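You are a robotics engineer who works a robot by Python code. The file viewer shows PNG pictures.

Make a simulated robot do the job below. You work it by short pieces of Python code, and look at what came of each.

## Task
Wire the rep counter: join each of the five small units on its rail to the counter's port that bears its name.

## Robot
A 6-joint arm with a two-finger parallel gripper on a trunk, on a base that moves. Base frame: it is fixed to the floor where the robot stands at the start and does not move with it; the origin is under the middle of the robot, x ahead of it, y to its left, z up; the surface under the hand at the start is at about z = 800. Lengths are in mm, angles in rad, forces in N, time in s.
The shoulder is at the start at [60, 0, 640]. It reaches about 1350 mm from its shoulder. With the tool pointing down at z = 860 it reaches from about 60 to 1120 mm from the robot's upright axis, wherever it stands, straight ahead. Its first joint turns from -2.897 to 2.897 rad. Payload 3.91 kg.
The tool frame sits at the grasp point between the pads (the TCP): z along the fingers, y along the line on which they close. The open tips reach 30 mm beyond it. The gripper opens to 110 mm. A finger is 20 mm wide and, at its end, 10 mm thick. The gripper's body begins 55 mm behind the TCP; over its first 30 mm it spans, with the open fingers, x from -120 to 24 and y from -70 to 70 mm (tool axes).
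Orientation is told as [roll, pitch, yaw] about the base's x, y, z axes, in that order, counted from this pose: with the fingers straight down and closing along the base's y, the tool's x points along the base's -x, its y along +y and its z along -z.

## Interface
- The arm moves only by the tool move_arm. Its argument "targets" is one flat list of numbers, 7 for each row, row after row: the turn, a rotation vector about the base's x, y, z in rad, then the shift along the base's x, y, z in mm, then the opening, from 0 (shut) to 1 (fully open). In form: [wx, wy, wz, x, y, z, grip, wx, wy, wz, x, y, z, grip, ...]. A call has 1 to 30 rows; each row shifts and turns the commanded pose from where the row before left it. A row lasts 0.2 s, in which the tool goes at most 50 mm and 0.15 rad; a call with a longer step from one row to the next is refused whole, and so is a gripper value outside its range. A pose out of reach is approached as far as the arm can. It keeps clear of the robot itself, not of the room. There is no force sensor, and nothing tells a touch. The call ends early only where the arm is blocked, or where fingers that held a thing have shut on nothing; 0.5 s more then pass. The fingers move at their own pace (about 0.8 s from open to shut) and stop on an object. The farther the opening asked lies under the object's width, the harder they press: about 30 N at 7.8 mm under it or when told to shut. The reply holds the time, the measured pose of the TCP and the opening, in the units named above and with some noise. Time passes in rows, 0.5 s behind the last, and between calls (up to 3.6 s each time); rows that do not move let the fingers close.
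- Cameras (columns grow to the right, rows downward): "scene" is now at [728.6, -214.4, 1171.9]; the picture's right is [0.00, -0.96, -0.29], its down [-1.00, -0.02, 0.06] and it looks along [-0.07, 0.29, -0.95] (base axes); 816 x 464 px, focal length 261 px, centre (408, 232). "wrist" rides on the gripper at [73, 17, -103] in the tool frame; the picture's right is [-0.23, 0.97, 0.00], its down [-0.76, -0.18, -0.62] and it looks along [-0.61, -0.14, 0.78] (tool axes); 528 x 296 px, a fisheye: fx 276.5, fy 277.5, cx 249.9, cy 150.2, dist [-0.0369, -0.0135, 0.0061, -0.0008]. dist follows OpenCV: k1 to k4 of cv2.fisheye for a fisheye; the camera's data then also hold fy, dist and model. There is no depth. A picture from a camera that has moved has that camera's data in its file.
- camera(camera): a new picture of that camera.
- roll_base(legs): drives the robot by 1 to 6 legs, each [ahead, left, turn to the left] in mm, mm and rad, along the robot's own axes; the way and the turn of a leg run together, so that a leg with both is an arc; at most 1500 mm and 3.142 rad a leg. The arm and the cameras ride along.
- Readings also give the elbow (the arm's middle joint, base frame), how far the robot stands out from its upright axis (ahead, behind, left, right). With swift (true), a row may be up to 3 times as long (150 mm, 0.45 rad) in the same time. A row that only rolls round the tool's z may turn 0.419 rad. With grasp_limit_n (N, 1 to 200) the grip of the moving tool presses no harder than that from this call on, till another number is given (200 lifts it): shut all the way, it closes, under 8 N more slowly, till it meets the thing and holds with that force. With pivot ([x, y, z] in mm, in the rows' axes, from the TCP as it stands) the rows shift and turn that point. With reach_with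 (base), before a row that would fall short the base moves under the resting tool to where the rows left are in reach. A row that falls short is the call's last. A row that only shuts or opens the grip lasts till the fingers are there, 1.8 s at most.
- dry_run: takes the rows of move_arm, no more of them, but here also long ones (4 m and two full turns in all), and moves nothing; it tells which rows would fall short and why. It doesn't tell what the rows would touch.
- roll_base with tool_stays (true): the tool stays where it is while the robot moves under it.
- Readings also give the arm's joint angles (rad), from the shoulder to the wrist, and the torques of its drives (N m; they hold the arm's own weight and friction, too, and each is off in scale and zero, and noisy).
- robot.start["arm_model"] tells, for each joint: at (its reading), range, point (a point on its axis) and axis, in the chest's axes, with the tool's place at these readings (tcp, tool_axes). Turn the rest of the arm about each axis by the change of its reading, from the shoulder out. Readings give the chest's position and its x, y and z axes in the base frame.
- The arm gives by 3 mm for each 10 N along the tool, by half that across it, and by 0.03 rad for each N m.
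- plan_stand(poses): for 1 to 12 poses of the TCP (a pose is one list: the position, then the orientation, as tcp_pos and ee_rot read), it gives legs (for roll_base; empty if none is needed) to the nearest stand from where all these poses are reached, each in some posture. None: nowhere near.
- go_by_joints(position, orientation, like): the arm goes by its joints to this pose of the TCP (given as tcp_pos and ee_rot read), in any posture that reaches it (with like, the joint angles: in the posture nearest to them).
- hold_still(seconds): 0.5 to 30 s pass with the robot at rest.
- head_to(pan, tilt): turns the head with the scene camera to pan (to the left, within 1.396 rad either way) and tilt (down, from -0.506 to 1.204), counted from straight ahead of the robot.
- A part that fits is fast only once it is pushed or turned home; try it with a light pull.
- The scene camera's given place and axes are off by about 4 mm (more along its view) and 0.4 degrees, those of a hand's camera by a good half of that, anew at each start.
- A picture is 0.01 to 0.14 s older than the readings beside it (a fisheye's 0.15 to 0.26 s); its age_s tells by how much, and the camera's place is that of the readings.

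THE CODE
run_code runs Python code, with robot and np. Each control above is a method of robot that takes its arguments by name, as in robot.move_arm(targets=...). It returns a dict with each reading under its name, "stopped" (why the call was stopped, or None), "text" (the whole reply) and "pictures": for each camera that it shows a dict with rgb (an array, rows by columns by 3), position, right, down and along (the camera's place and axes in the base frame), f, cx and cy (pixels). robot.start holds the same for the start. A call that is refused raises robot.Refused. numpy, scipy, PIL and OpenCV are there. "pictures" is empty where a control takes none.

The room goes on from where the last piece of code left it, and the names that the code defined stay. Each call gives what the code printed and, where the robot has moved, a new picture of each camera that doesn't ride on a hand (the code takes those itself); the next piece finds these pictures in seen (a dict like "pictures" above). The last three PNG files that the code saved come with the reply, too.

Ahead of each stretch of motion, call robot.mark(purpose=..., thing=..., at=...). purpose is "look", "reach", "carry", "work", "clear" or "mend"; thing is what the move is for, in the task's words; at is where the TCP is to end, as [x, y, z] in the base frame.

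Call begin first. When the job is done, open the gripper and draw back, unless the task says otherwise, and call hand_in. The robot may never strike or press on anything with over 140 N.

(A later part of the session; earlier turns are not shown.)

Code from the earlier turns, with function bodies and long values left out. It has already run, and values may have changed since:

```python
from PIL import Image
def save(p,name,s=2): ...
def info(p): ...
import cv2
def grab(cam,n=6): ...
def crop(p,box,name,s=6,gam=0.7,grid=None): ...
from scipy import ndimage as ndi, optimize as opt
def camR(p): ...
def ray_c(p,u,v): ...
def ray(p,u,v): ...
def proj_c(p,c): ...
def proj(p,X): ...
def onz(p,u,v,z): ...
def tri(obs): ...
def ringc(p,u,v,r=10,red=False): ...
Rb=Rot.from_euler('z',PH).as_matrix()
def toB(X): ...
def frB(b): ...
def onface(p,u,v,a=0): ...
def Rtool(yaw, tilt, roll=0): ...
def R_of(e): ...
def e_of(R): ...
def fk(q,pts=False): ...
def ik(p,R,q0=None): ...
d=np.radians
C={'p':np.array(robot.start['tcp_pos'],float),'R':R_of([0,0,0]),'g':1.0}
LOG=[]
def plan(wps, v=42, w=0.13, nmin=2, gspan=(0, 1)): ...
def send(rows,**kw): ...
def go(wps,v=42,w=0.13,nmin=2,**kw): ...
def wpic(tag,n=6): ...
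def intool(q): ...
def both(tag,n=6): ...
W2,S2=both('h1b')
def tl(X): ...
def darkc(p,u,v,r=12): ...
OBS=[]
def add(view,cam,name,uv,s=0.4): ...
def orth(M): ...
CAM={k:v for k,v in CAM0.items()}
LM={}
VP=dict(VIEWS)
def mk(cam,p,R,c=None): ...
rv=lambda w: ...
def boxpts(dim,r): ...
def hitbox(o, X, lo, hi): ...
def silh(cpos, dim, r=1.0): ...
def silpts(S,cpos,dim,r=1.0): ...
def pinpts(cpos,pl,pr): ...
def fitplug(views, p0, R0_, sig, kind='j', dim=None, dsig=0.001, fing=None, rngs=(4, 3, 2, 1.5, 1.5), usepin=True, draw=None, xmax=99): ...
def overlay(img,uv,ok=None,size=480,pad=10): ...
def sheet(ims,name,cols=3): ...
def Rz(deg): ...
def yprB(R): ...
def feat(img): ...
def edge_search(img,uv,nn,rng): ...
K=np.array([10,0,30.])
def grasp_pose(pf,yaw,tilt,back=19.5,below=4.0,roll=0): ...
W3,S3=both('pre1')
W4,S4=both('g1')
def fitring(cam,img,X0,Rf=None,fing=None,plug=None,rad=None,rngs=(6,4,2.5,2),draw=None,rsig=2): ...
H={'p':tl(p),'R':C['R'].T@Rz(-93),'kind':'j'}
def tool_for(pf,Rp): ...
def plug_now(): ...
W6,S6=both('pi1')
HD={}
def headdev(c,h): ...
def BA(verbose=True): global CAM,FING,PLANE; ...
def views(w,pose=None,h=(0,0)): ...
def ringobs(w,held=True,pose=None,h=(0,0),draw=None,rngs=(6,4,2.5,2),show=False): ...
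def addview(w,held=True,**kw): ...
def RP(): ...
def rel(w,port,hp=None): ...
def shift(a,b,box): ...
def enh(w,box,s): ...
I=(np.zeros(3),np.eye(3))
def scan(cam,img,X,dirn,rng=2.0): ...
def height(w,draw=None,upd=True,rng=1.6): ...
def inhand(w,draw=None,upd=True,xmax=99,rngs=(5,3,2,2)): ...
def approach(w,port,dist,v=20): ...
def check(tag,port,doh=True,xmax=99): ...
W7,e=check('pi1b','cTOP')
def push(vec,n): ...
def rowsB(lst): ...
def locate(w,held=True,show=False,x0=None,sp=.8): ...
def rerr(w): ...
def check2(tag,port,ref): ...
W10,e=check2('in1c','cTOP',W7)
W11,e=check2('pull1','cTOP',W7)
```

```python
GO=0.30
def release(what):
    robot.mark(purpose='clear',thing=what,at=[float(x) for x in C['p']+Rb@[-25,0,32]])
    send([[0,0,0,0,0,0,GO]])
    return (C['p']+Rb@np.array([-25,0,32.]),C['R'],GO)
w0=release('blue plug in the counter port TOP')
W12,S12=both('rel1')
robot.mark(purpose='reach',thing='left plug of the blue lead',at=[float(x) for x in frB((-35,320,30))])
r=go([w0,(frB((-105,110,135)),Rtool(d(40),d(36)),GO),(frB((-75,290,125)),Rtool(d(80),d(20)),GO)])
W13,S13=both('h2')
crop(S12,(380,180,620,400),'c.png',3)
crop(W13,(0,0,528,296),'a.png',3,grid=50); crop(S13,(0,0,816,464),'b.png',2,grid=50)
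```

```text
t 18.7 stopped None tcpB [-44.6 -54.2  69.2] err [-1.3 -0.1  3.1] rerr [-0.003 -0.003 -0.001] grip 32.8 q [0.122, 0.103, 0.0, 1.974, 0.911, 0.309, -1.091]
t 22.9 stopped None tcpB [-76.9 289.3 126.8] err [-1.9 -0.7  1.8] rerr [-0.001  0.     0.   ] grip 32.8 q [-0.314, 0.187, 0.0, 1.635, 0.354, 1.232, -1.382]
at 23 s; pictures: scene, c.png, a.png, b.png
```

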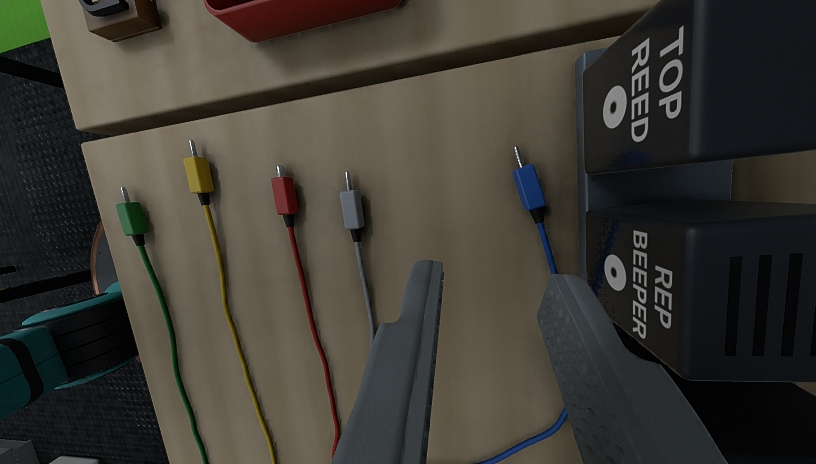

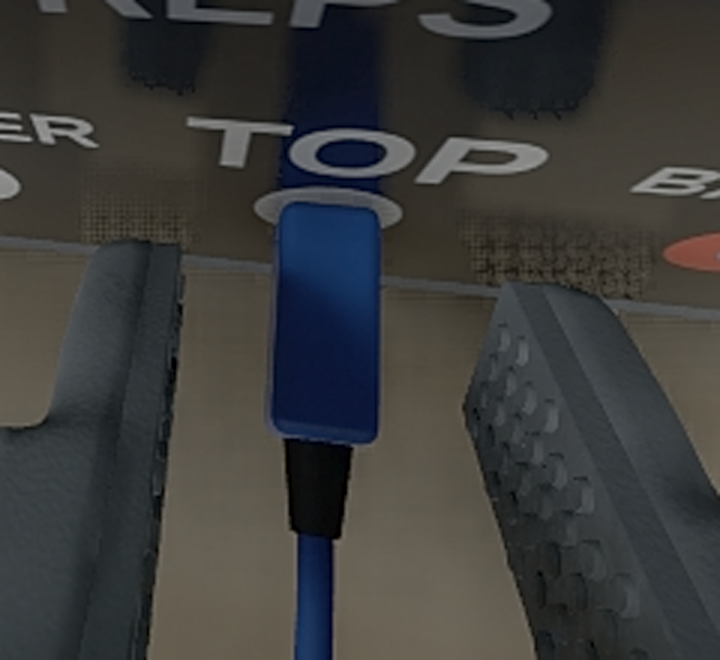

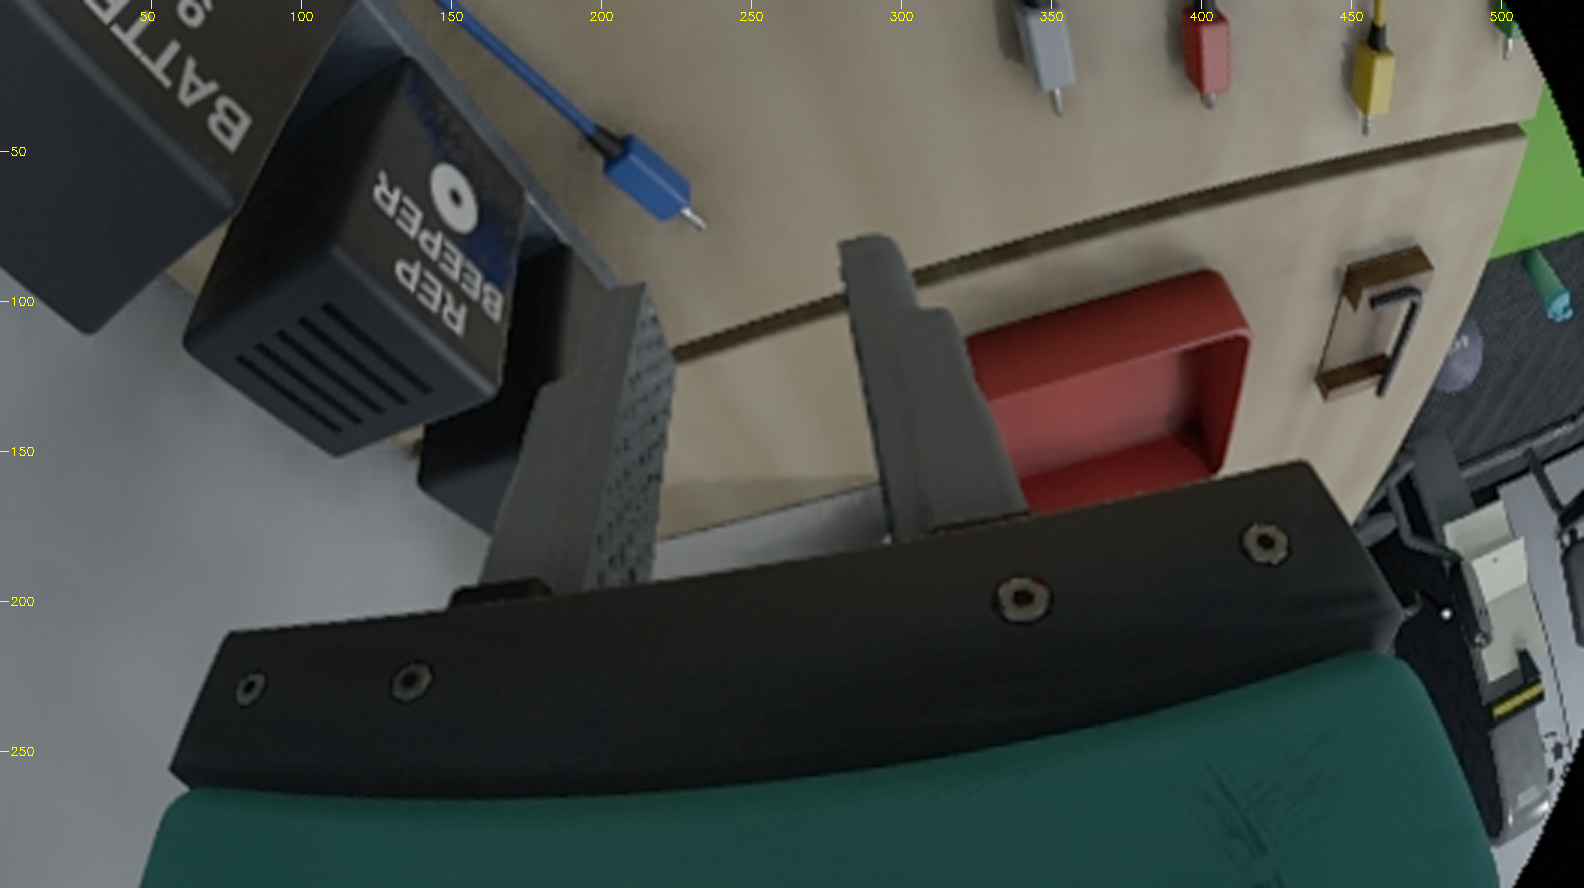

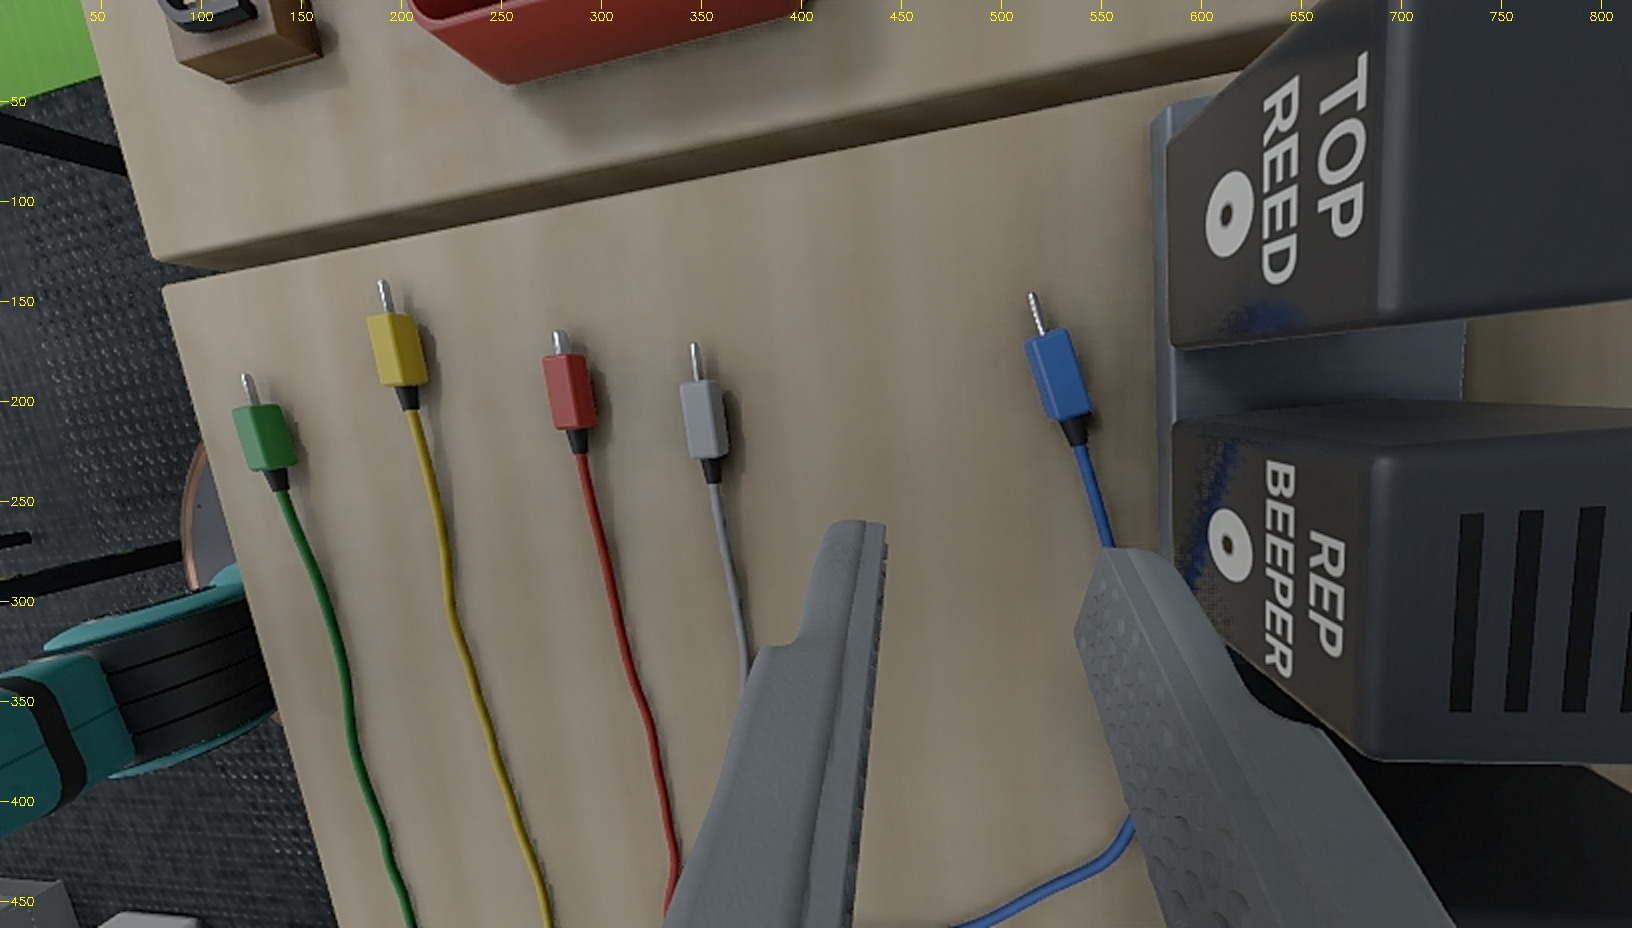

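```python
addview(W7,True); v=addview(W13,False,show=True,rngs=(9,6,4,2.5,2))
if not any(o[0]==v and o[1]=='W' for o in OBS): print('no wrist ring')
BA()
W13['pose']=VP[v]; W13['h']=HD[v]; vs=views(W13,VP[v],HD[v]); cs,cw=vs[0][0],vs[1][0]
PL={}; dr=[]
for n,a,b,k in [('blueL',(521.7,167),(537,212),'j'),('greyL',(349,189),(356,232),'j'),('redL',(281,177),(289,216),'r'),('yellowL',(193.5,156),(204,195),'j'),('greenL',(126,202),(138.5,236),'j')]:
    A=toB(onz(cs,*a,804.5));B=toB(onz(cs,*b,804.5)); yw=np.degrees(np.arctan2(*(A-B)[1::-1]))
    p,R,dm,inf=fitplug(vs,frB(A),Rz(yw),[3,3,.7,10 if n=='blueL' else .5,.5,6],k,dsig=.2,fing=(*VP[v],33),draw=dr); PL[n]=(p,R); print(n,toB(p),yprB(R),inf)
sheet(dr[:6],'a.png',3)
for n,a,b in [('BEEP top near',(692,379),(111,87)),('BEEP top far',(691,230),(165,130)),('slot',(726,355),(108,100.5))]:
    X,e=tri([(cs,*a),(cw,*b)]); print(n,toB(X),e)
for n,a in [('TOP top',(697,155)),('BEEP top',(694,230)),('BEEP top2',(693,379)),('TOP bot',(586,173)),('rail bot',(577,190))]: print(n,onface(cs,*a,-4.5))
print('BAT top',onface(cw,77,69,-4.5),onface(cw,20,18,-4.5))
```

```text
SB uTOP {'uv': array([613.505, 107.206]), 'r': np.float64(9.11), 'n': 88, 'rms': 0.1, 'sh': array([1.78, 0.56])} True
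SB uBEEP {'uv': array([614.026, 271.958]), 'r': np.float64(9.11), 'n': 89, 'rms': 0.08, 'sh': array([ 1.93, -0.81])} True
W uBEEP {'uv': array([151.033,  65.497]), 'r': np.float64(9.26), 'n': 88, 'rms': 0.08, 'sh': array([1.31, 1.56])} True
cost 27.24546880962022 199
W [-0.36   1.441  2.062 -0.519  0.349 -0.165]
S [-0.073  0.996 -2.657 -0.045 -0.16  -0.313] [-0.243  0.084 -0.258 -0.044 -0.009  0.044]
fing [-0.16   0.025  0.907] plane [-4.601 -0.319  8.108  0.014]
view 0 [ 0.045 -0.097 -0.139] [ 0.026 -0.02  -0.169] [-0.282 -0.03 ]
view 1 [-0.124  0.116 -0.292] [ 0.021  0.109 -0.295] [0.053 0.136]
view 2 [ 0.299 -0.062  0.237] [ 0.081  0.012 -0.018] [0.049 0.135]
view 3 [-0.186  0.121  0.374] [-0.172 -0.092  0.465] [-0.233  0.432]
view 4 [ 0.185 -0.1   -0.247] [-0.105  0.029  0.088] [-0.059 -0.047]
view 5 [-0.147 -0.274 -0.346] [-0.13   0.038 -0.059] [ 0.25  -0.322]
view 6 [-0.064  0.294  0.418] [ 0.068 -0.04  -0.021] [-0.095 -0.41 ]
{(0, 'SA'): ([], 0.11), (0, 'W'): ([], 0.15), (1, 'SA'): ([], 0.11), (1, 'SB'): ([], 0.13), (1, 'W'): ([('h7', [0.6, 0.1])], 0.2), (2, 'SB'): ([], 0.17), (2, 'W'): ([], 0.01), (3, 'SB'): ([], 0.1), (3, 'W'): ([], 0.28), (4, 'SB'): ([], 0.05), (4, 'W'): ([], 0.03), (5, 'SB'): ([], 0.1), (5, 'W'): ([], 0.06), (6, 'SB'): ([], 0.01), (6, 'W'): ([], 0.03)}
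uTOP [ -5.786 365.908  42.878]
uBEEP [ -5.486 285.713  43.185]
uBAT [ -5.251 196.077  43.143]
cBOT [-4.903 96.019 43.13 ]
cRES [-4.741 45.725 43.117]
cBEEP [-4.584 -4.374 43.101]
cTOP [ -4.424 -54.362  43.1  ]
cBAT [  -4.269 -104.369   43.088]
uBOT [  -3.934 -204.674   43.041]
uRES [  -3.614 -314.761   43.077]
blueL [-38.066 345.651   4.145] [104.437  -0.057   4.048] {'n': [120, 104], 'rms': 0.32, 'x': array([ 0.07, -0.05, -0.36,  4.05, -0.08, -0.75,  0.05, -0.13, -0.13])}
greyL [-157.272  343.84     4.093] [90.515  0.092 -0.221] {'n': [129, 72], 'rms': 0.26, 'x': array([-0.93,  0.08, -0.41, -0.22,  0.09, -0.81, -0.04,  0.31,  0.08])}
redL [-209.895  359.214    4.418] [90.383  0.087 -0.047] {'n': [114, 80], 'rms': 0.33, 'x': array([-0.53, -0.19, -0.08, -0.05,  0.09, -1.42,  0.05,  0.09,  0.09])}
yellowL [-282.672  383.473    4.305] [91.473  0.133  0.036] {'n': [106, 96], 'rms': 0.36, 'x': array([-1.64, -0.85, -0.2 ,  0.04,  0.13, -1.77, -0.08,  0.21,  0.26])}
greenL [-361.797  355.657    4.25 ] [92.78  -0.015  0.008] {'n': [105, 49], 'rms': 0.3, 'x': array([-0.91, -0.63, -0.25,  0.01, -0.02, -4.44, -0.04, -0.  , -0.02])}
BEEP top near [ -3.561 259.326  86.576] [[-0.76, -0.29], [-0.23, 0.23]]
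BEEP top far [ -4.062 313.715  83.643] [[-1.74, -0.15], [-0.43, 0.4]]
slot [  7.8   267.722  85.076] [[0.33, 0.11], [0.08, -0.09]]
TOP top [ -4.5   338.605  85.802]
BEEP top [ -4.5   314.071  86.025]
BEEP top2 [ -4.5   260.667  88.464]
TOP bot [ -4.5   337.15   13.174]
rail bot [ -4.5   327.07    1.175]
BAT top [ -4.5   233.007  94.916] [ -4.5   187.619  97.152]
at 23 s; pictures: a.png
```

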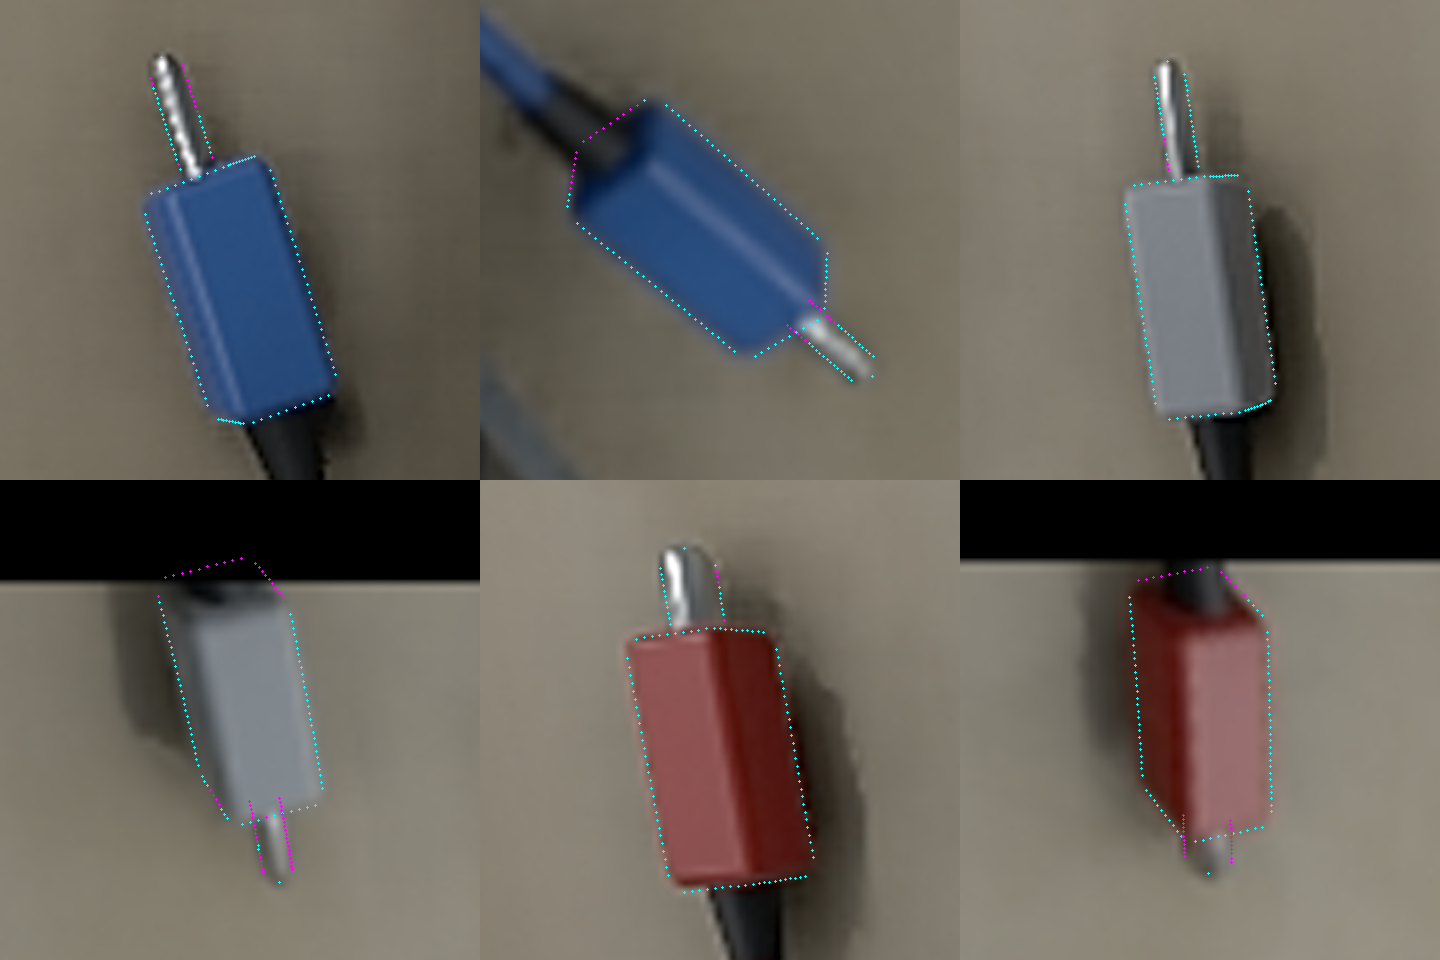

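```python
def boxcloud(lo,hi,st=4):
    g=[np.linspace(l,h,max(2,int((h-l)/st)+1)) for l,h in zip(lo,hi)]; X=np.stack(np.meshgrid(*g,indexing='ij'),-1).reshape(-1,3)
    return X[((X==np.array(lo))|(X==np.array(hi))).any(1)]
def hand(gw):
    h=gw/2; t,Rc=CAM['SB']; tw,Rw=CAM['W']
    return {'tips':np.r_[boxcloud([-10,h,8],[10,h+10,30]),boxcloud([-10,-h-10,8],[10,-h,30])],'fing':np.r_[boxcloud([-10,h,-55],[10,h+18,8]),boxcloud([-10,-h-18,-55],[10,-h,8])],
     'bar':boxcloud([-24,-61,-85],[24,61,-55]),'body':boxcloud([-35,-58,-200],[35,58,-85],8),'head':boxcloud([-33,-18,-30],[33,18,0])@Rc.T+t,'wcam':boxcloud([-25,-18,-30],[25,18,3])@Rw.T+tw}
OB={'counter':([-5,-131,0],[85,124,171]),'uBAT':([-5.3,158,0],[55,235,97]),'uBEEP':([-5.5,257,0],[55,315,87]),'uTOP':([-5.8,337,0],[55,395,87]),'uBOT':([-4,-233,0],[55,-176,87]),'uRES':([-3.7,-348,0],[55,-281,87]),'rail':([-6,-375,-1],[55,410,13.5]),'table':([-400,-385,-30],[120,415,-1.3]),'bin':([-225,445,0],[-95,560,60])}
def clear(p,R,gw,n=5):
    out=[]
    for k,X in hand(gw).items():
        B=toB(X@R.T+p)
        for o,(lo,hi) in OB.items():
            q=np.maximum(np.array(lo)-B,B-np.array(hi)); ds=np.linalg.norm(np.maximum(q,0),axis=1)+np.minimum(q.max(1),0); out.append((round(float(ds.min()),1),k,o))
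    return sorted(out)[:n]
pf=PL['blueL'][0]; pc=pf-PL['blueL'][1][:,0]*15
def upr(pc,yaw,tilt,roll,h):
    R=Rtool(d(yaw),d(tilt),d(roll)); return np.r_[pc[:2],800-1.3+h]-R@[0,0,30],R
for yaw,tilt,roll,h in [(104,0,-8,4),(104,3,-9,4.5),(104,3,-11,5),(104,5,-13,5.5)]:
    print(yaw,tilt,roll,clear(*upr(pc,yaw,tilt,roll,h),20))
for tilt in (0,3,5): R=Rtool(0,d(tilt)); print(clear(LM['uTOP']+Rb@[-15,0,-1]-R@[0,0,30],R,33))
print(clear(W10['pose'][0],W10['pose'][1],11))
# check the finger model against the pictures
a=crop(W13,(130,60,370,220),None,4); cw0=mk('W',*I)
hh=hand(32.8)
for k in ('tips','fing','bar'):
    X=hh[k]; X=X[X[:,0]==X[:,0].max()]
    for u,v_ in proj(cw0,X): cv2.circle(a,(int((u-130+.5)*4),int((v_-60+.5)*4)),1,(0,255,255),-1)
Image.fromarray(a).save('a.png')
```

```text
104 0 -8 [(1.2, 'tips', 'table'), (4.5, 'fing', 'uTOP'), (5.0, 'bar', 'uBEEP'), (5.6, 'bar', 'uTOP'), (6.7, 'tips', 'rail')]
104 3 -9 [(0.9, 'tips', 'table'), (4.5, 'bar', 'uBEEP'), (5.2, 'fing', 'uTOP'), (6.7, 'tips', 'rail'), (7.0, 'bar', 'uTOP')]
104 3 -11 [(0.7, 'tips', 'table'), (6.1, 'fing', 'uTOP'), (6.3, 'bar', 'uBEEP'), (6.8, 'tips', 'rail'), (8.9, 'bar', 'uTOP')]
104 5 -13 [(0.2, 'tips', 'table'), (6.8, 'tips', 'rail'), (6.9, 'bar', 'uBEEP'), (6.9, 'fing', 'uTOP'), (9.6, 'tips', 'uTOP')]
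[(5.0, 'fing', 'uTOP'), (5.0, 'tips', 'uTOP'), (13.6, 'head', 'uTOP'), (17.2, 'fing', 'uBEEP'), (25.0, 'tips', 'uBEEP')]
[(5.0, 'tips', 'uTOP'), (6.2, 'fing', 'uTOP'), (17.3, 'head', 'uTOP'), (17.6, 'fing', 'uBEEP'), (25.0, 'tips', 'uBEEP')]
[(5.0, 'tips', 'uTOP'), (6.9, 'fing', 'uTOP'), (17.9, 'fing', 'uBEEP'), (19.9, 'head', 'uTOP'), (25.0, 'tips', 'uBEEP')]
[(7.4, 'tips', 'counter'), (9.7, 'head', 'counter'), (24.5, 'fing', 'counter'), (31.9, 'tips', 'rail'), (40.4, 'tips', 'table')]
at 23 s; pictures: a.png
```

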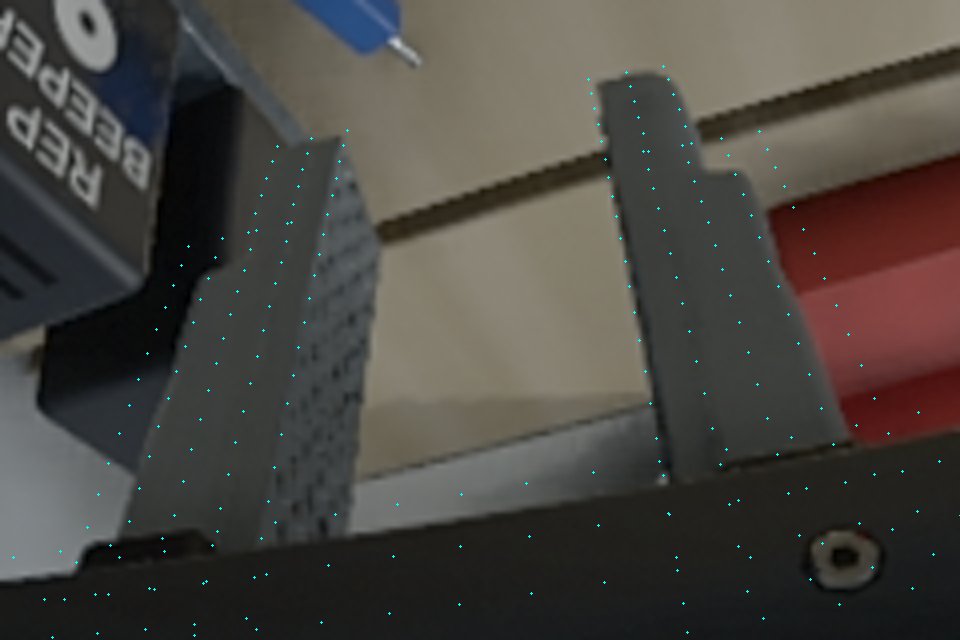

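```python
pc=pf-PL['blueL'][1][:,0]*16.5
pg,Rg=upr(pc,104,2,-9,4.7); print(clear(pg,Rg,20))
def pathclear(wps,v=42,w=.13):
    rows,P,RR=plan(wps,v,w); g=np.r_[C['g'],rows[:,6]]
    cs=[clear(p,R.as_matrix(),max(11,gg*110),1)[0] for p,R,gg in zip(P,RR,g)]; print(len(rows),'rows; clearance',[c[0] for c in cs],min(cs)); return min(cs)[0]
wps=[(pg-Rg[:,2]*60+Rb@[-4,0,0],Rg,.185),(pg-Rg[:,2]*18,Rg,.185)]
assert pathclear(wps,30)>4
go(wps,30)
W14,S14=both('pre2'); locate(W14,False); dr=[]
p,R,dm,inf=fitplug(views(W14,None,W14['h']),*PL['blueL'],[3,3,3,10,.5,6],dsig=.2,fing=(C['p'],C['R'],20),draw=dr,rngs=(7,5,3,2,2)); print(toB(p),yprB(R),inf); sheet(dr,'a.png')
crop(W14,(0,0,528,296),'b.png',2)
```

```text
[(1.2, 'tips', 'table'), (5.0, 'fing', 'uTOP'), (5.2, 'bar', 'uBEEP'), (6.3, 'tips', 'rail'), (7.2, 'bar', 'uTOP')]
7 rows; clearance [42.1, 40.5, 35.7, 30.0, 22.0, 15.2, 10.3, 7.5] (7.5, 'fing', 'uTOP')
t 25.1 stopped None tcpB [-42.4 325.9  51.8] err [-1.6 -0.3  1. ] rerr [0.001 0.    0.002] grip 19.9 q [-0.435, 0.264, 0.0, 1.653, 0.042, 1.065, -1.597]
locate: n [1, 1] max 0.2 dp [ 0.42 -0.04 -0.21] dr [-0.16  0.01  0.18] h [-0.12 -0.76]
[-37.987 345.207   3.858] [104.047   0.086   2.369] {'n': [116, 106], 'rms': 0.35, 'x': array([-0.45,  0.01, -0.29, -1.68,  0.12, -0.4 , -0.15, -0.  ,  0.05])}
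at 25 s; pictures: scene, a.png, b.png
```

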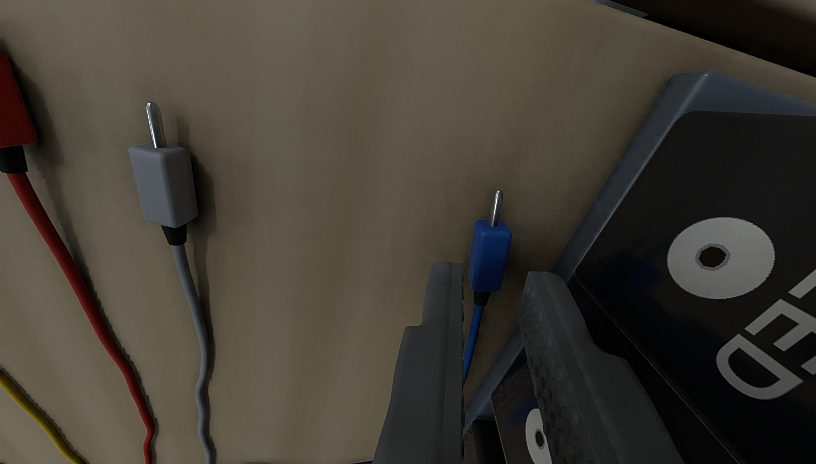

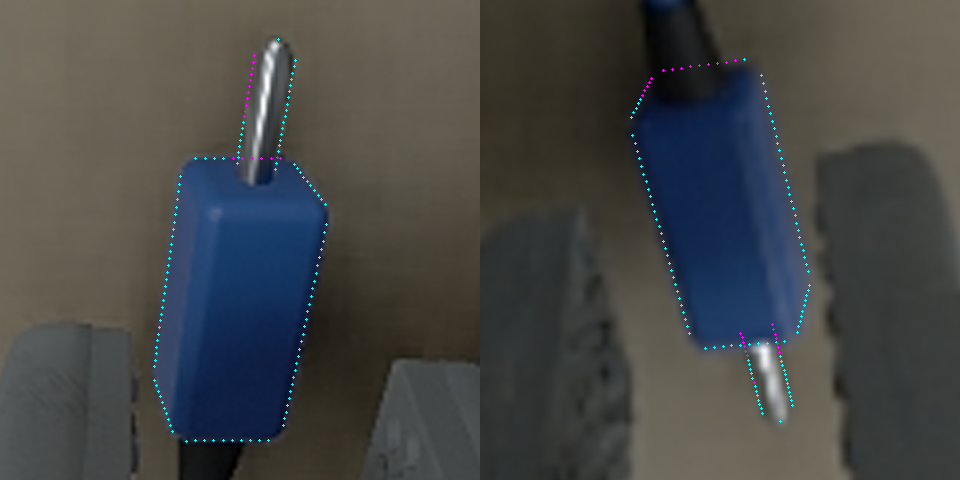

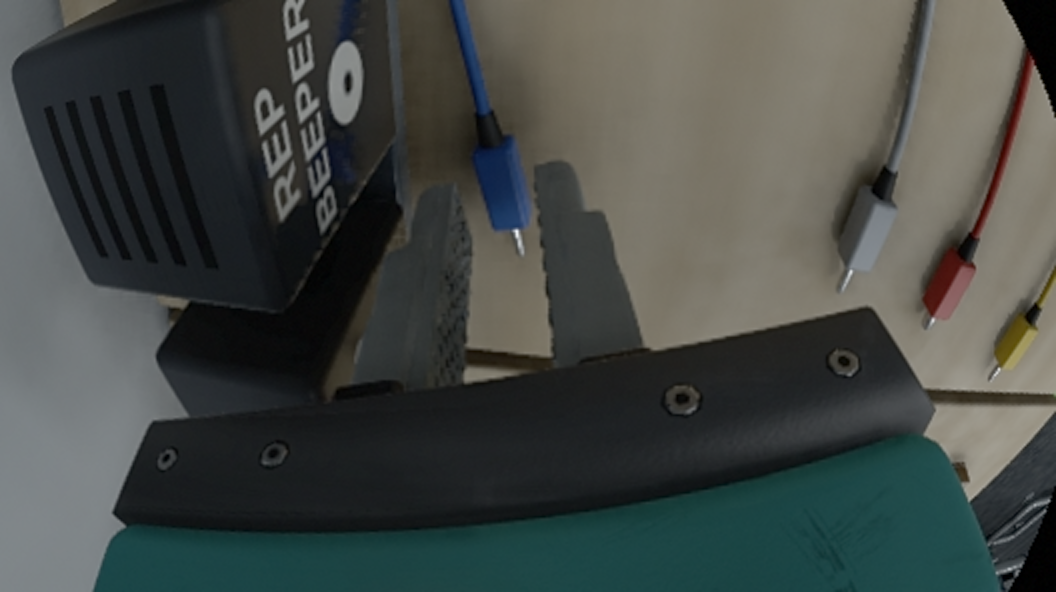

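```python
PL['blueL']=(p,R)
pg,Rg=upr(p-R[:,0]*16.5,104,2,-9,4.4)
rows,_,_=plan([(pg,Rg,.185)],v=9)
r=send(list(rows)+[[0,0,0,0,0,0,.185],[0,0,0,0,0,0,0]])
W15,S15=both('g2c'); locate(W15,False); dr=[]
p,R,dm,inf=fitplug(views(W15,None,W15['h']),PL['blueL'][0],Rz(104)@rv([d(-5),0,0]),[2,2,2,8,2,2],dsig=.2,fing=(C['p'],C['R'],r['grip_width']),draw=dr,rngs=(5,3,2,2)); print(toB(p),yprB(R),inf,tl(p)); sheet(dr,'a.png')
crop(W15,(0,0,528,296),'b.png',2)
```

```text
t 26.8 stopped None tcpB [-40.3 326.4  35. ] err [-2.  -0.6  2.3] rerr [-0.     0.002  0.002] grip 10.7 q [-0.433, 0.278, 0.0, 1.667, 0.044, 1.04, -1.599]
locate: n [1, 1] max 0.2 dp [ 0.69 -0.5   0.23] dr [-0.18 -0.    0.15] h [-0.3  -0.68]
[-38.241 345.054   4.77 ] [104.086  -1.199  -6.278] {'n': [67, 19], 'rms': 0.38, 'x': array([-0.09,  0.2 ,  0.93, -1.28, -1.2 , -0.03,  0.02,  0.13,  0.06])} [-16.463   0.032  28.878]
at 27 s; pictures: scene, a.png, b.png
```

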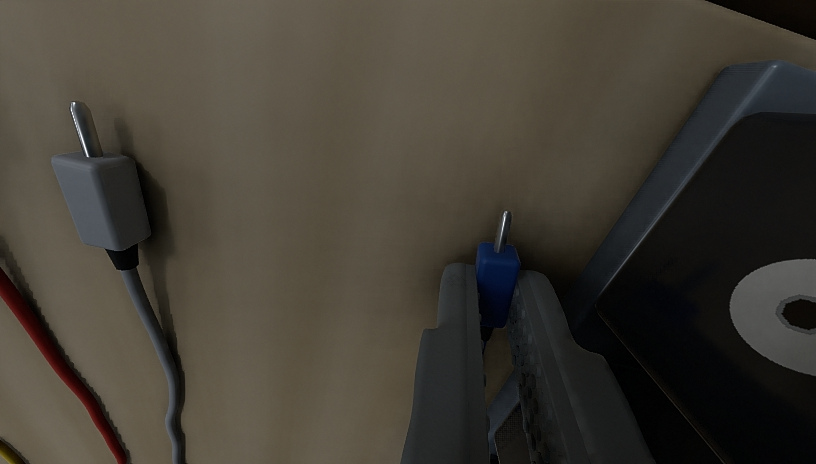

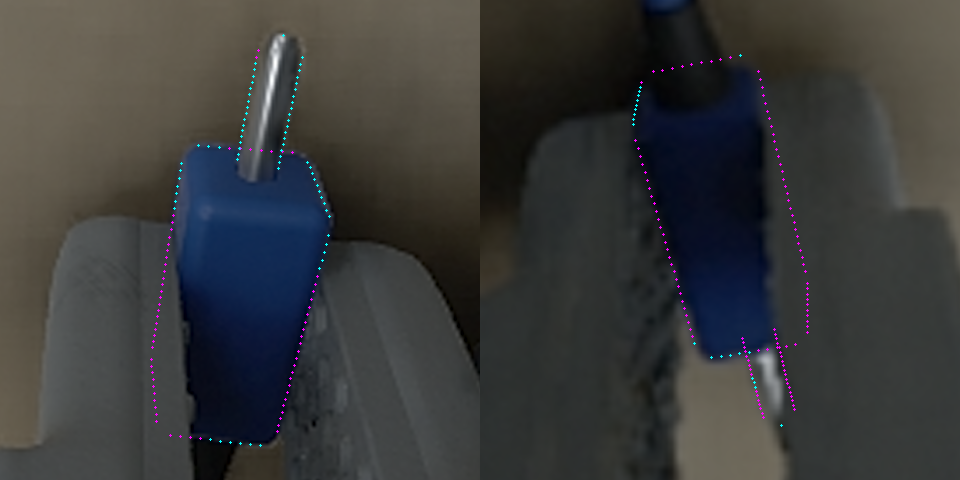

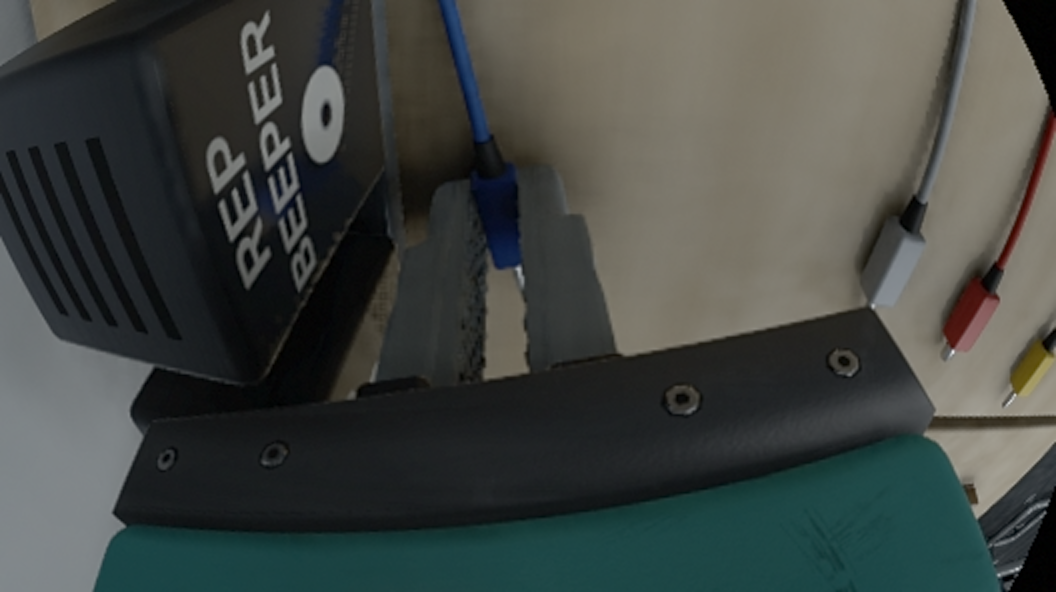

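```python
H={'p':tl(p),'R':Rtool(0,d(2)).T@Rz(0),'kind':'j'}
port='uTOP'; pb=toB(LM[port])
robot.mark(purpose='carry',thing='blue plug to the TOP REED unit',at=[float(x) for x in tool_for(LM[port],Rz(0))[0]])
wps=[(*tool_for(frB((-46,346,25)),Rz(100)@rv([d(-8),0,0])),0),(*tool_for(frB((-66,357,46)),Rz(55)@rv([d(-3),0,0])),0),(*tool_for(frB(pb+[-68,0,0]),RP()),0)]
assert pathclear(wps)>.5
r=go(wps)
W16,S16=both('pi2'); locate(W16,show=True); dr=[]
def inhand2(w,dr,sig=(1.5,.7,1.5,1,2,.5),xmax=99):
    p,R,dm,inf=fitplug(views(w,I,w['h']),H['p'],H['R'],list(sig),H['kind'],dsig=.2,fing=(*I,11.6),draw=dr,rngs=(5,3,2,2),xmax=xmax); print('inhand',p,inf); return p,R
hp=inhand2(W16,dr); rel(W16,port,hp); sheet(dr,'a.png'); crop(W16,(0,0,528,296),'b.png',2)
```

```text
16 rows; clearance [1.6, 16.6, 24.0, 29.4, 33.7, 35.0, 31.1, 26.9, 23.5, 21.7, 20.6, 19.9, 19.3, 18.7, 18.0, 17.4, 17.2] (1.6, 'tips', 'table')
t 30.6 stopped None tcpB [-92.4 366.8  72.5] err [-1.2  1.   1.3] rerr [-0.004  0.003  0.004] grip 10.7 q [-0.518, 0.239, 0.0, 1.646, -0.014, 1.225, 0.321]
W cBOT {'uv': array([ 38.978, 221.489]), 'r': np.float64(9.16), 'n': 90, 'rms': 0.07, 'sh': array([ 0.07, -0.02])} True
W cRES {'uv': array([ 20.386, 221.571]), 'r': np.float64(9.17), 'n': 88, 'rms': 0.11, 'sh': array([0.02, 0.  ])} True
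locate: n [0, 2] max 0.3 dp [ 1.1   0.63 -0.07] dr [ 0.04 -0.03  0.56] h [0. 0.]
inhand [-17.24   -0.539  30.088] {'n': [74, 23], 'rms': 0.37, 'x': array([ 0.82, -0.57, -1.18,  0.35,  0.62,  0.06,  0.01,  0.23,  0.03])}
front-port [-66.07   0.39  -1.25] tip-port [-52.07   0.48  -1.4 ] ypr [0.39 0.6  0.37]
at 31 s; pictures: scene, a.png, b.png
```

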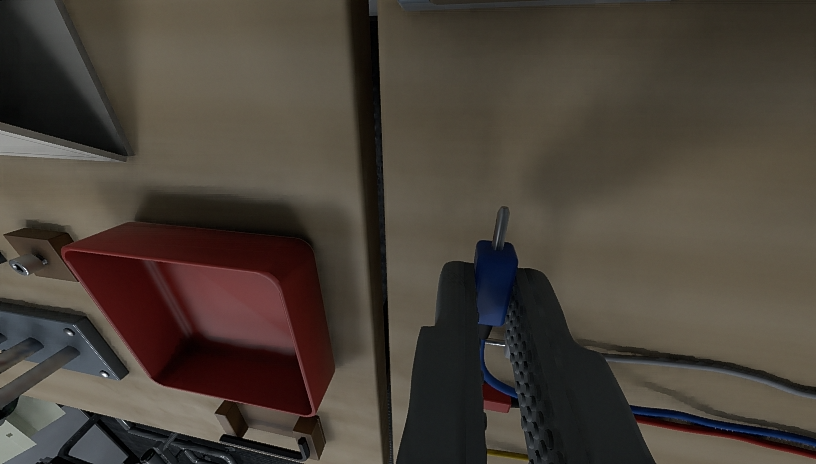

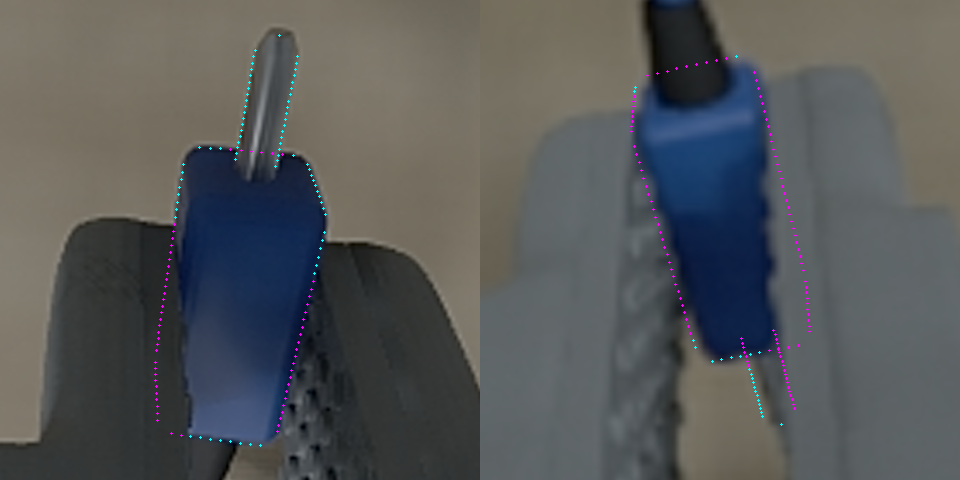

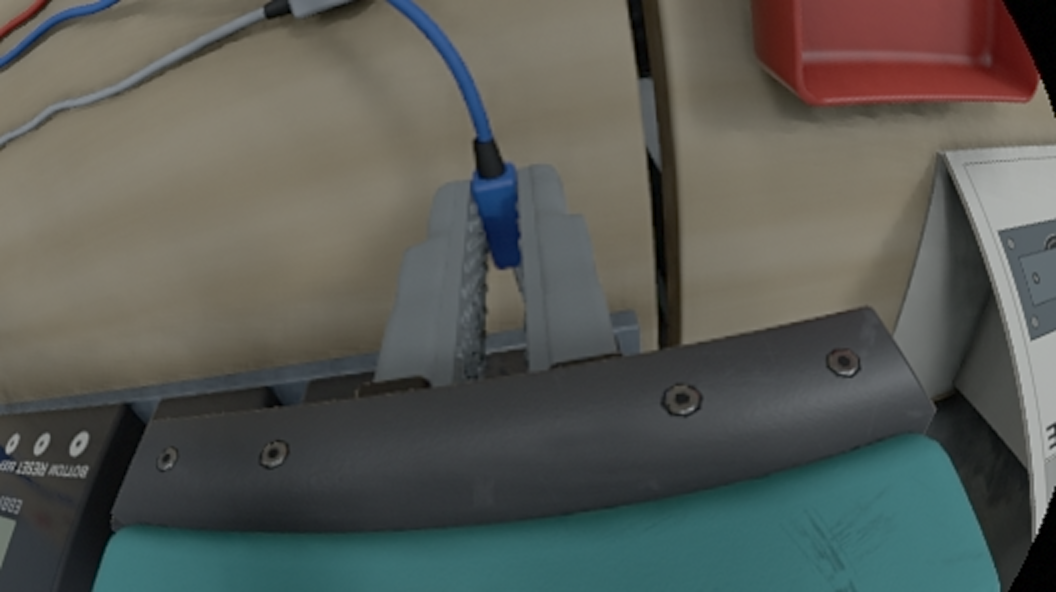

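```python
def h_fing(w):
    s=np.array([shift(W7['S']['f32'],w['S']['f32'],b) for b in ((430,256,468,290),(520,262,562,296))]); X=np.array([[-9.5,12,27],[-9.5,-12,27]]); h0=HD[W7['v']]
    f=lambda h:((proj(mk('SB',*I,headdev(CAM,h)),X)-proj(mk('SB',*I,headdev(CAM,h0)),X))-s[:,:2]).ravel()
    h=opt.least_squares(f,h0).x; print('finger shift',s.tolist(),'h',h.round(2)); return h
dr=[]
for w in (W15,W16):
    w['h']=h_fing(w); hp=inhand2(w,dr)
cam=mk('SB',*I,headdev(CAM,HD[W7['v']])); print([ (proj(cam,[-(9.7+FING[0]),sy*(5.4+FING[2]),30+FING[1]])-o).round(1) for sy,o in zip((1,-1),((473,264.3),(512,269.3)))])
Image.fromarray(np.hstack([enh(W16['S'],(455,198,545,338),6),enh(W16,(222,62,278,146),10),enh(W15,(222,62,278,146),10)])).save('a.png'); sheet(dr,'b.png',4)
```

```text
finger shift [[1.2, -0.2, 0.54], [2.8, 0.4, 0.63]] h [ 0.23 -0.71]
inhand [-17.038   0.114  29.56 ] {'n': [69, 28], 'rms': 0.42, 'x': array([ 0.6 ,  0.08, -0.66,  0.78, -1.75, -0.06,  0.  ,  0.24,  0.06])}
finger shift [[-1.0, -2.2, 0.67], [1.0, -2.0, 0.77]] h [-0.14 -0.32]
inhand [-17.078  -0.01   29.906] {'n': [73, 25], 'rms': 0.32, 'x': array([ 0.65, -0.04, -1.01,  0.38,  0.79,  0.01,  0.01,  0.21,  0.03])}
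[array([-0.2,  3.2]), array([0.1, 2.5])]
at 31 s; pictures: a.png, b.png
```

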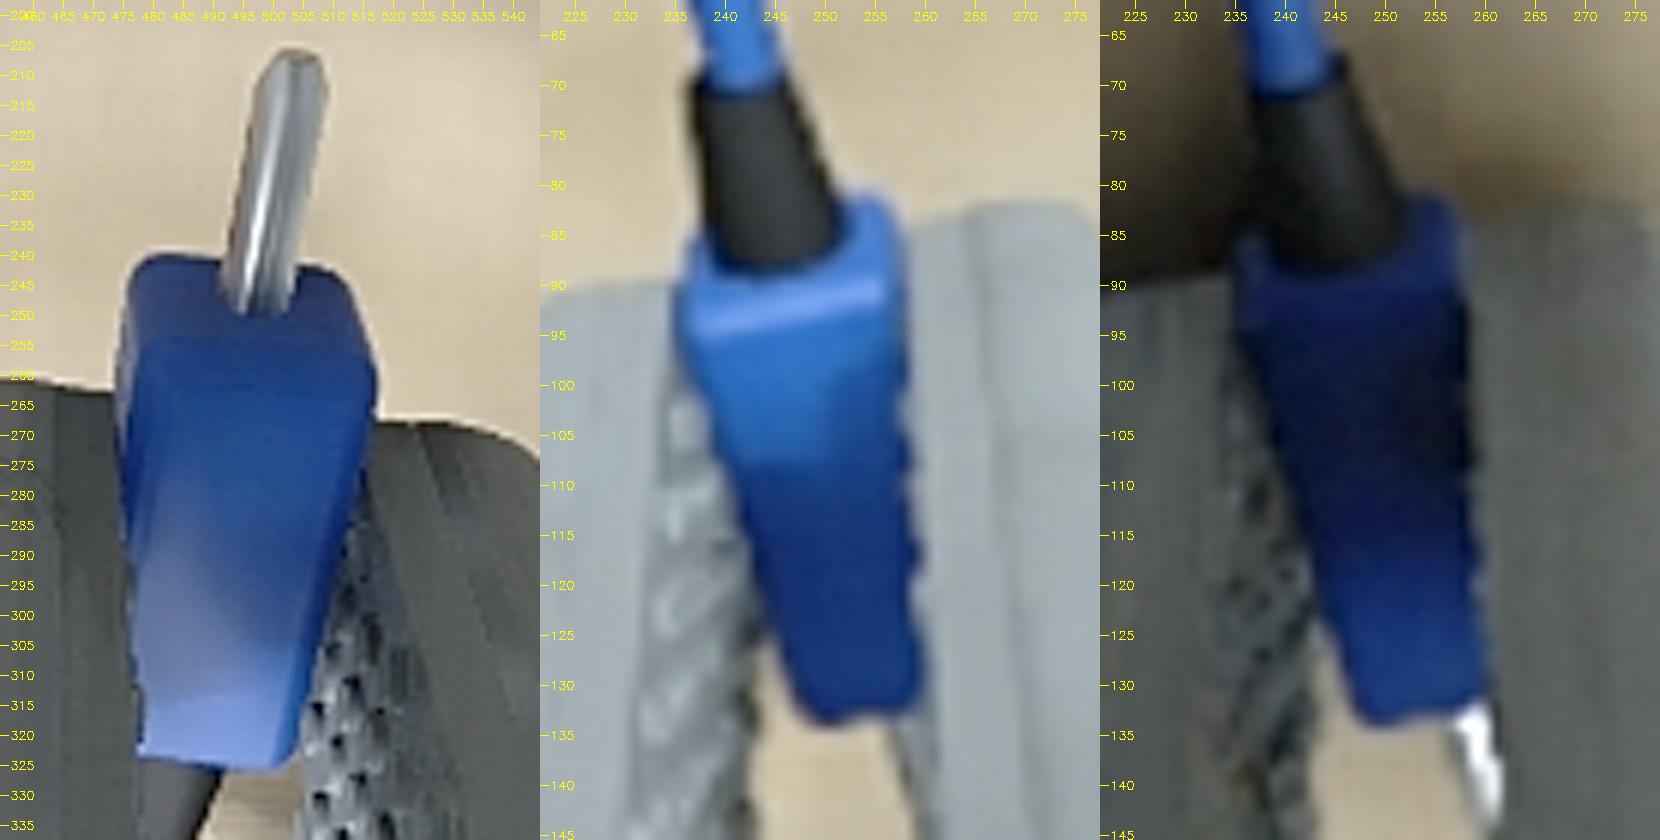

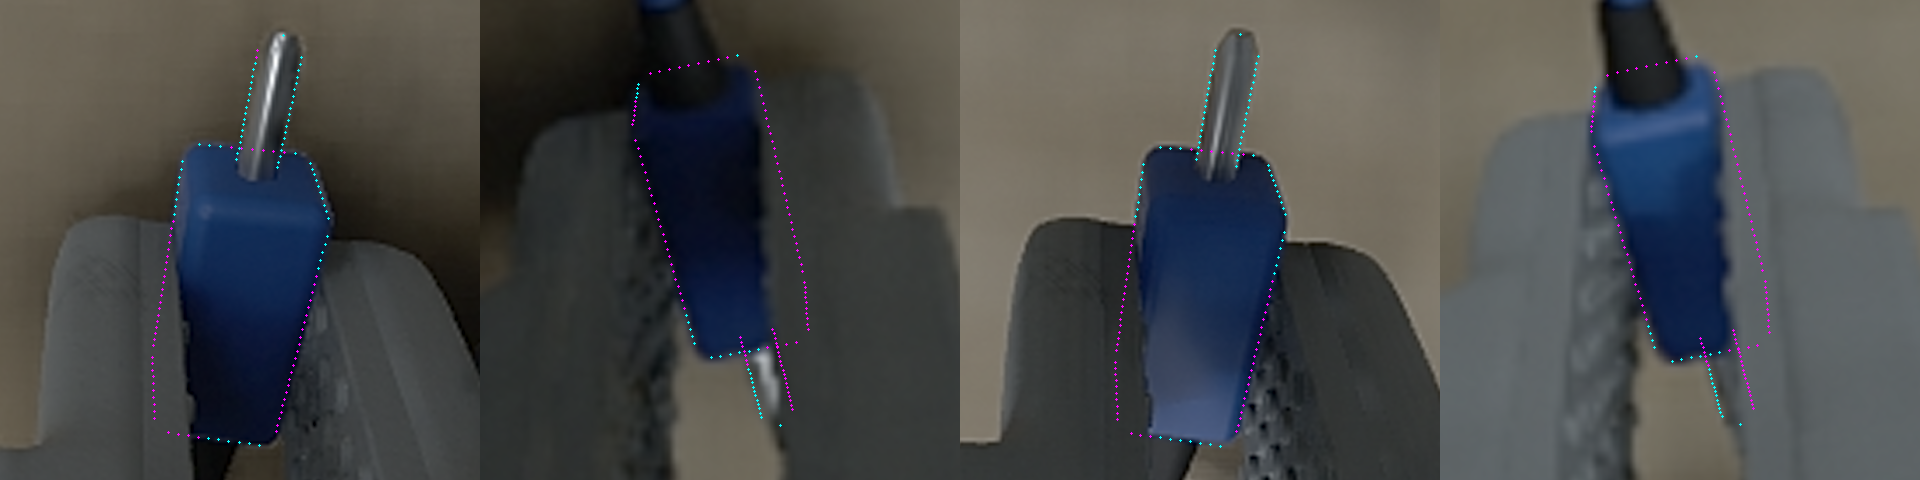

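```python
def fingedges(w,h=(0,0),c=None,draw=None):
    # tip edges and outer edges of both fingers in the head picture -> two corner points
    gw=w['read']['grip_width']; cam=mk('SB',*I,headdev(c or CAM,h)); img=w['S']['f32']; out=[]; alluv=[]
    for sy in (1,-1):
        y0=gw/2+FING[2]; x=-(9.7+FING[0]); z=30+FING[1]
        A=proj(cam,np.array([[x,sy*(y0+t),z] for t in np.linspace(.9,2.4,5)])); c0=proj(cam,[x,sy*y0,z])
        t,g=edge_search(img,A,np.tile([0,1.],(5,1)),5); dv=np.median(t)
        out.append([c0[0],c0[1]+dv]); alluv+=list(A+[0,dv])
    return np.array(out)
ims=[]
for w in (W2,W3,W4,W6,W7,W13,W14,W15,W16):
    e=fingedges(w); print(w['tag'],w['read']['grip_width'],e.round(1).tolist())
    ims.append(np.vstack([enh(w['S'],(int(u)-9,int(v)-7,int(u)+10,int(v)+12),10) for u,v in e]))
Image.fromarray(np.hstack(ims)).save('a.png')
```

```text
h1b 38.9 [[429.6, 261.3], [556.4, 274.9]]
pre1 33.1 [[438.0, 263.2], [546.7, 275.0]]
g1 33.1 [[438.0, 263.3], [546.7, 274.9]]
pi1 10.8 [[471.3, 264.6], [510.5, 268.9]]
pi1b 10.8 [[471.3, 264.7], [510.5, 269.0]]
h2 32.8 [[438.4, 260.9], [546.2, 272.2]]
pre2 19.9 [[457.5, 262.8], [525.1, 269.8]]
g2c 10.7 [[471.4, 263.9], [510.3, 265.6]]
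pi2 10.7 [[471.4, 262.4], [510.3, 271.8]]
at 31 s; pictures: a.png
```

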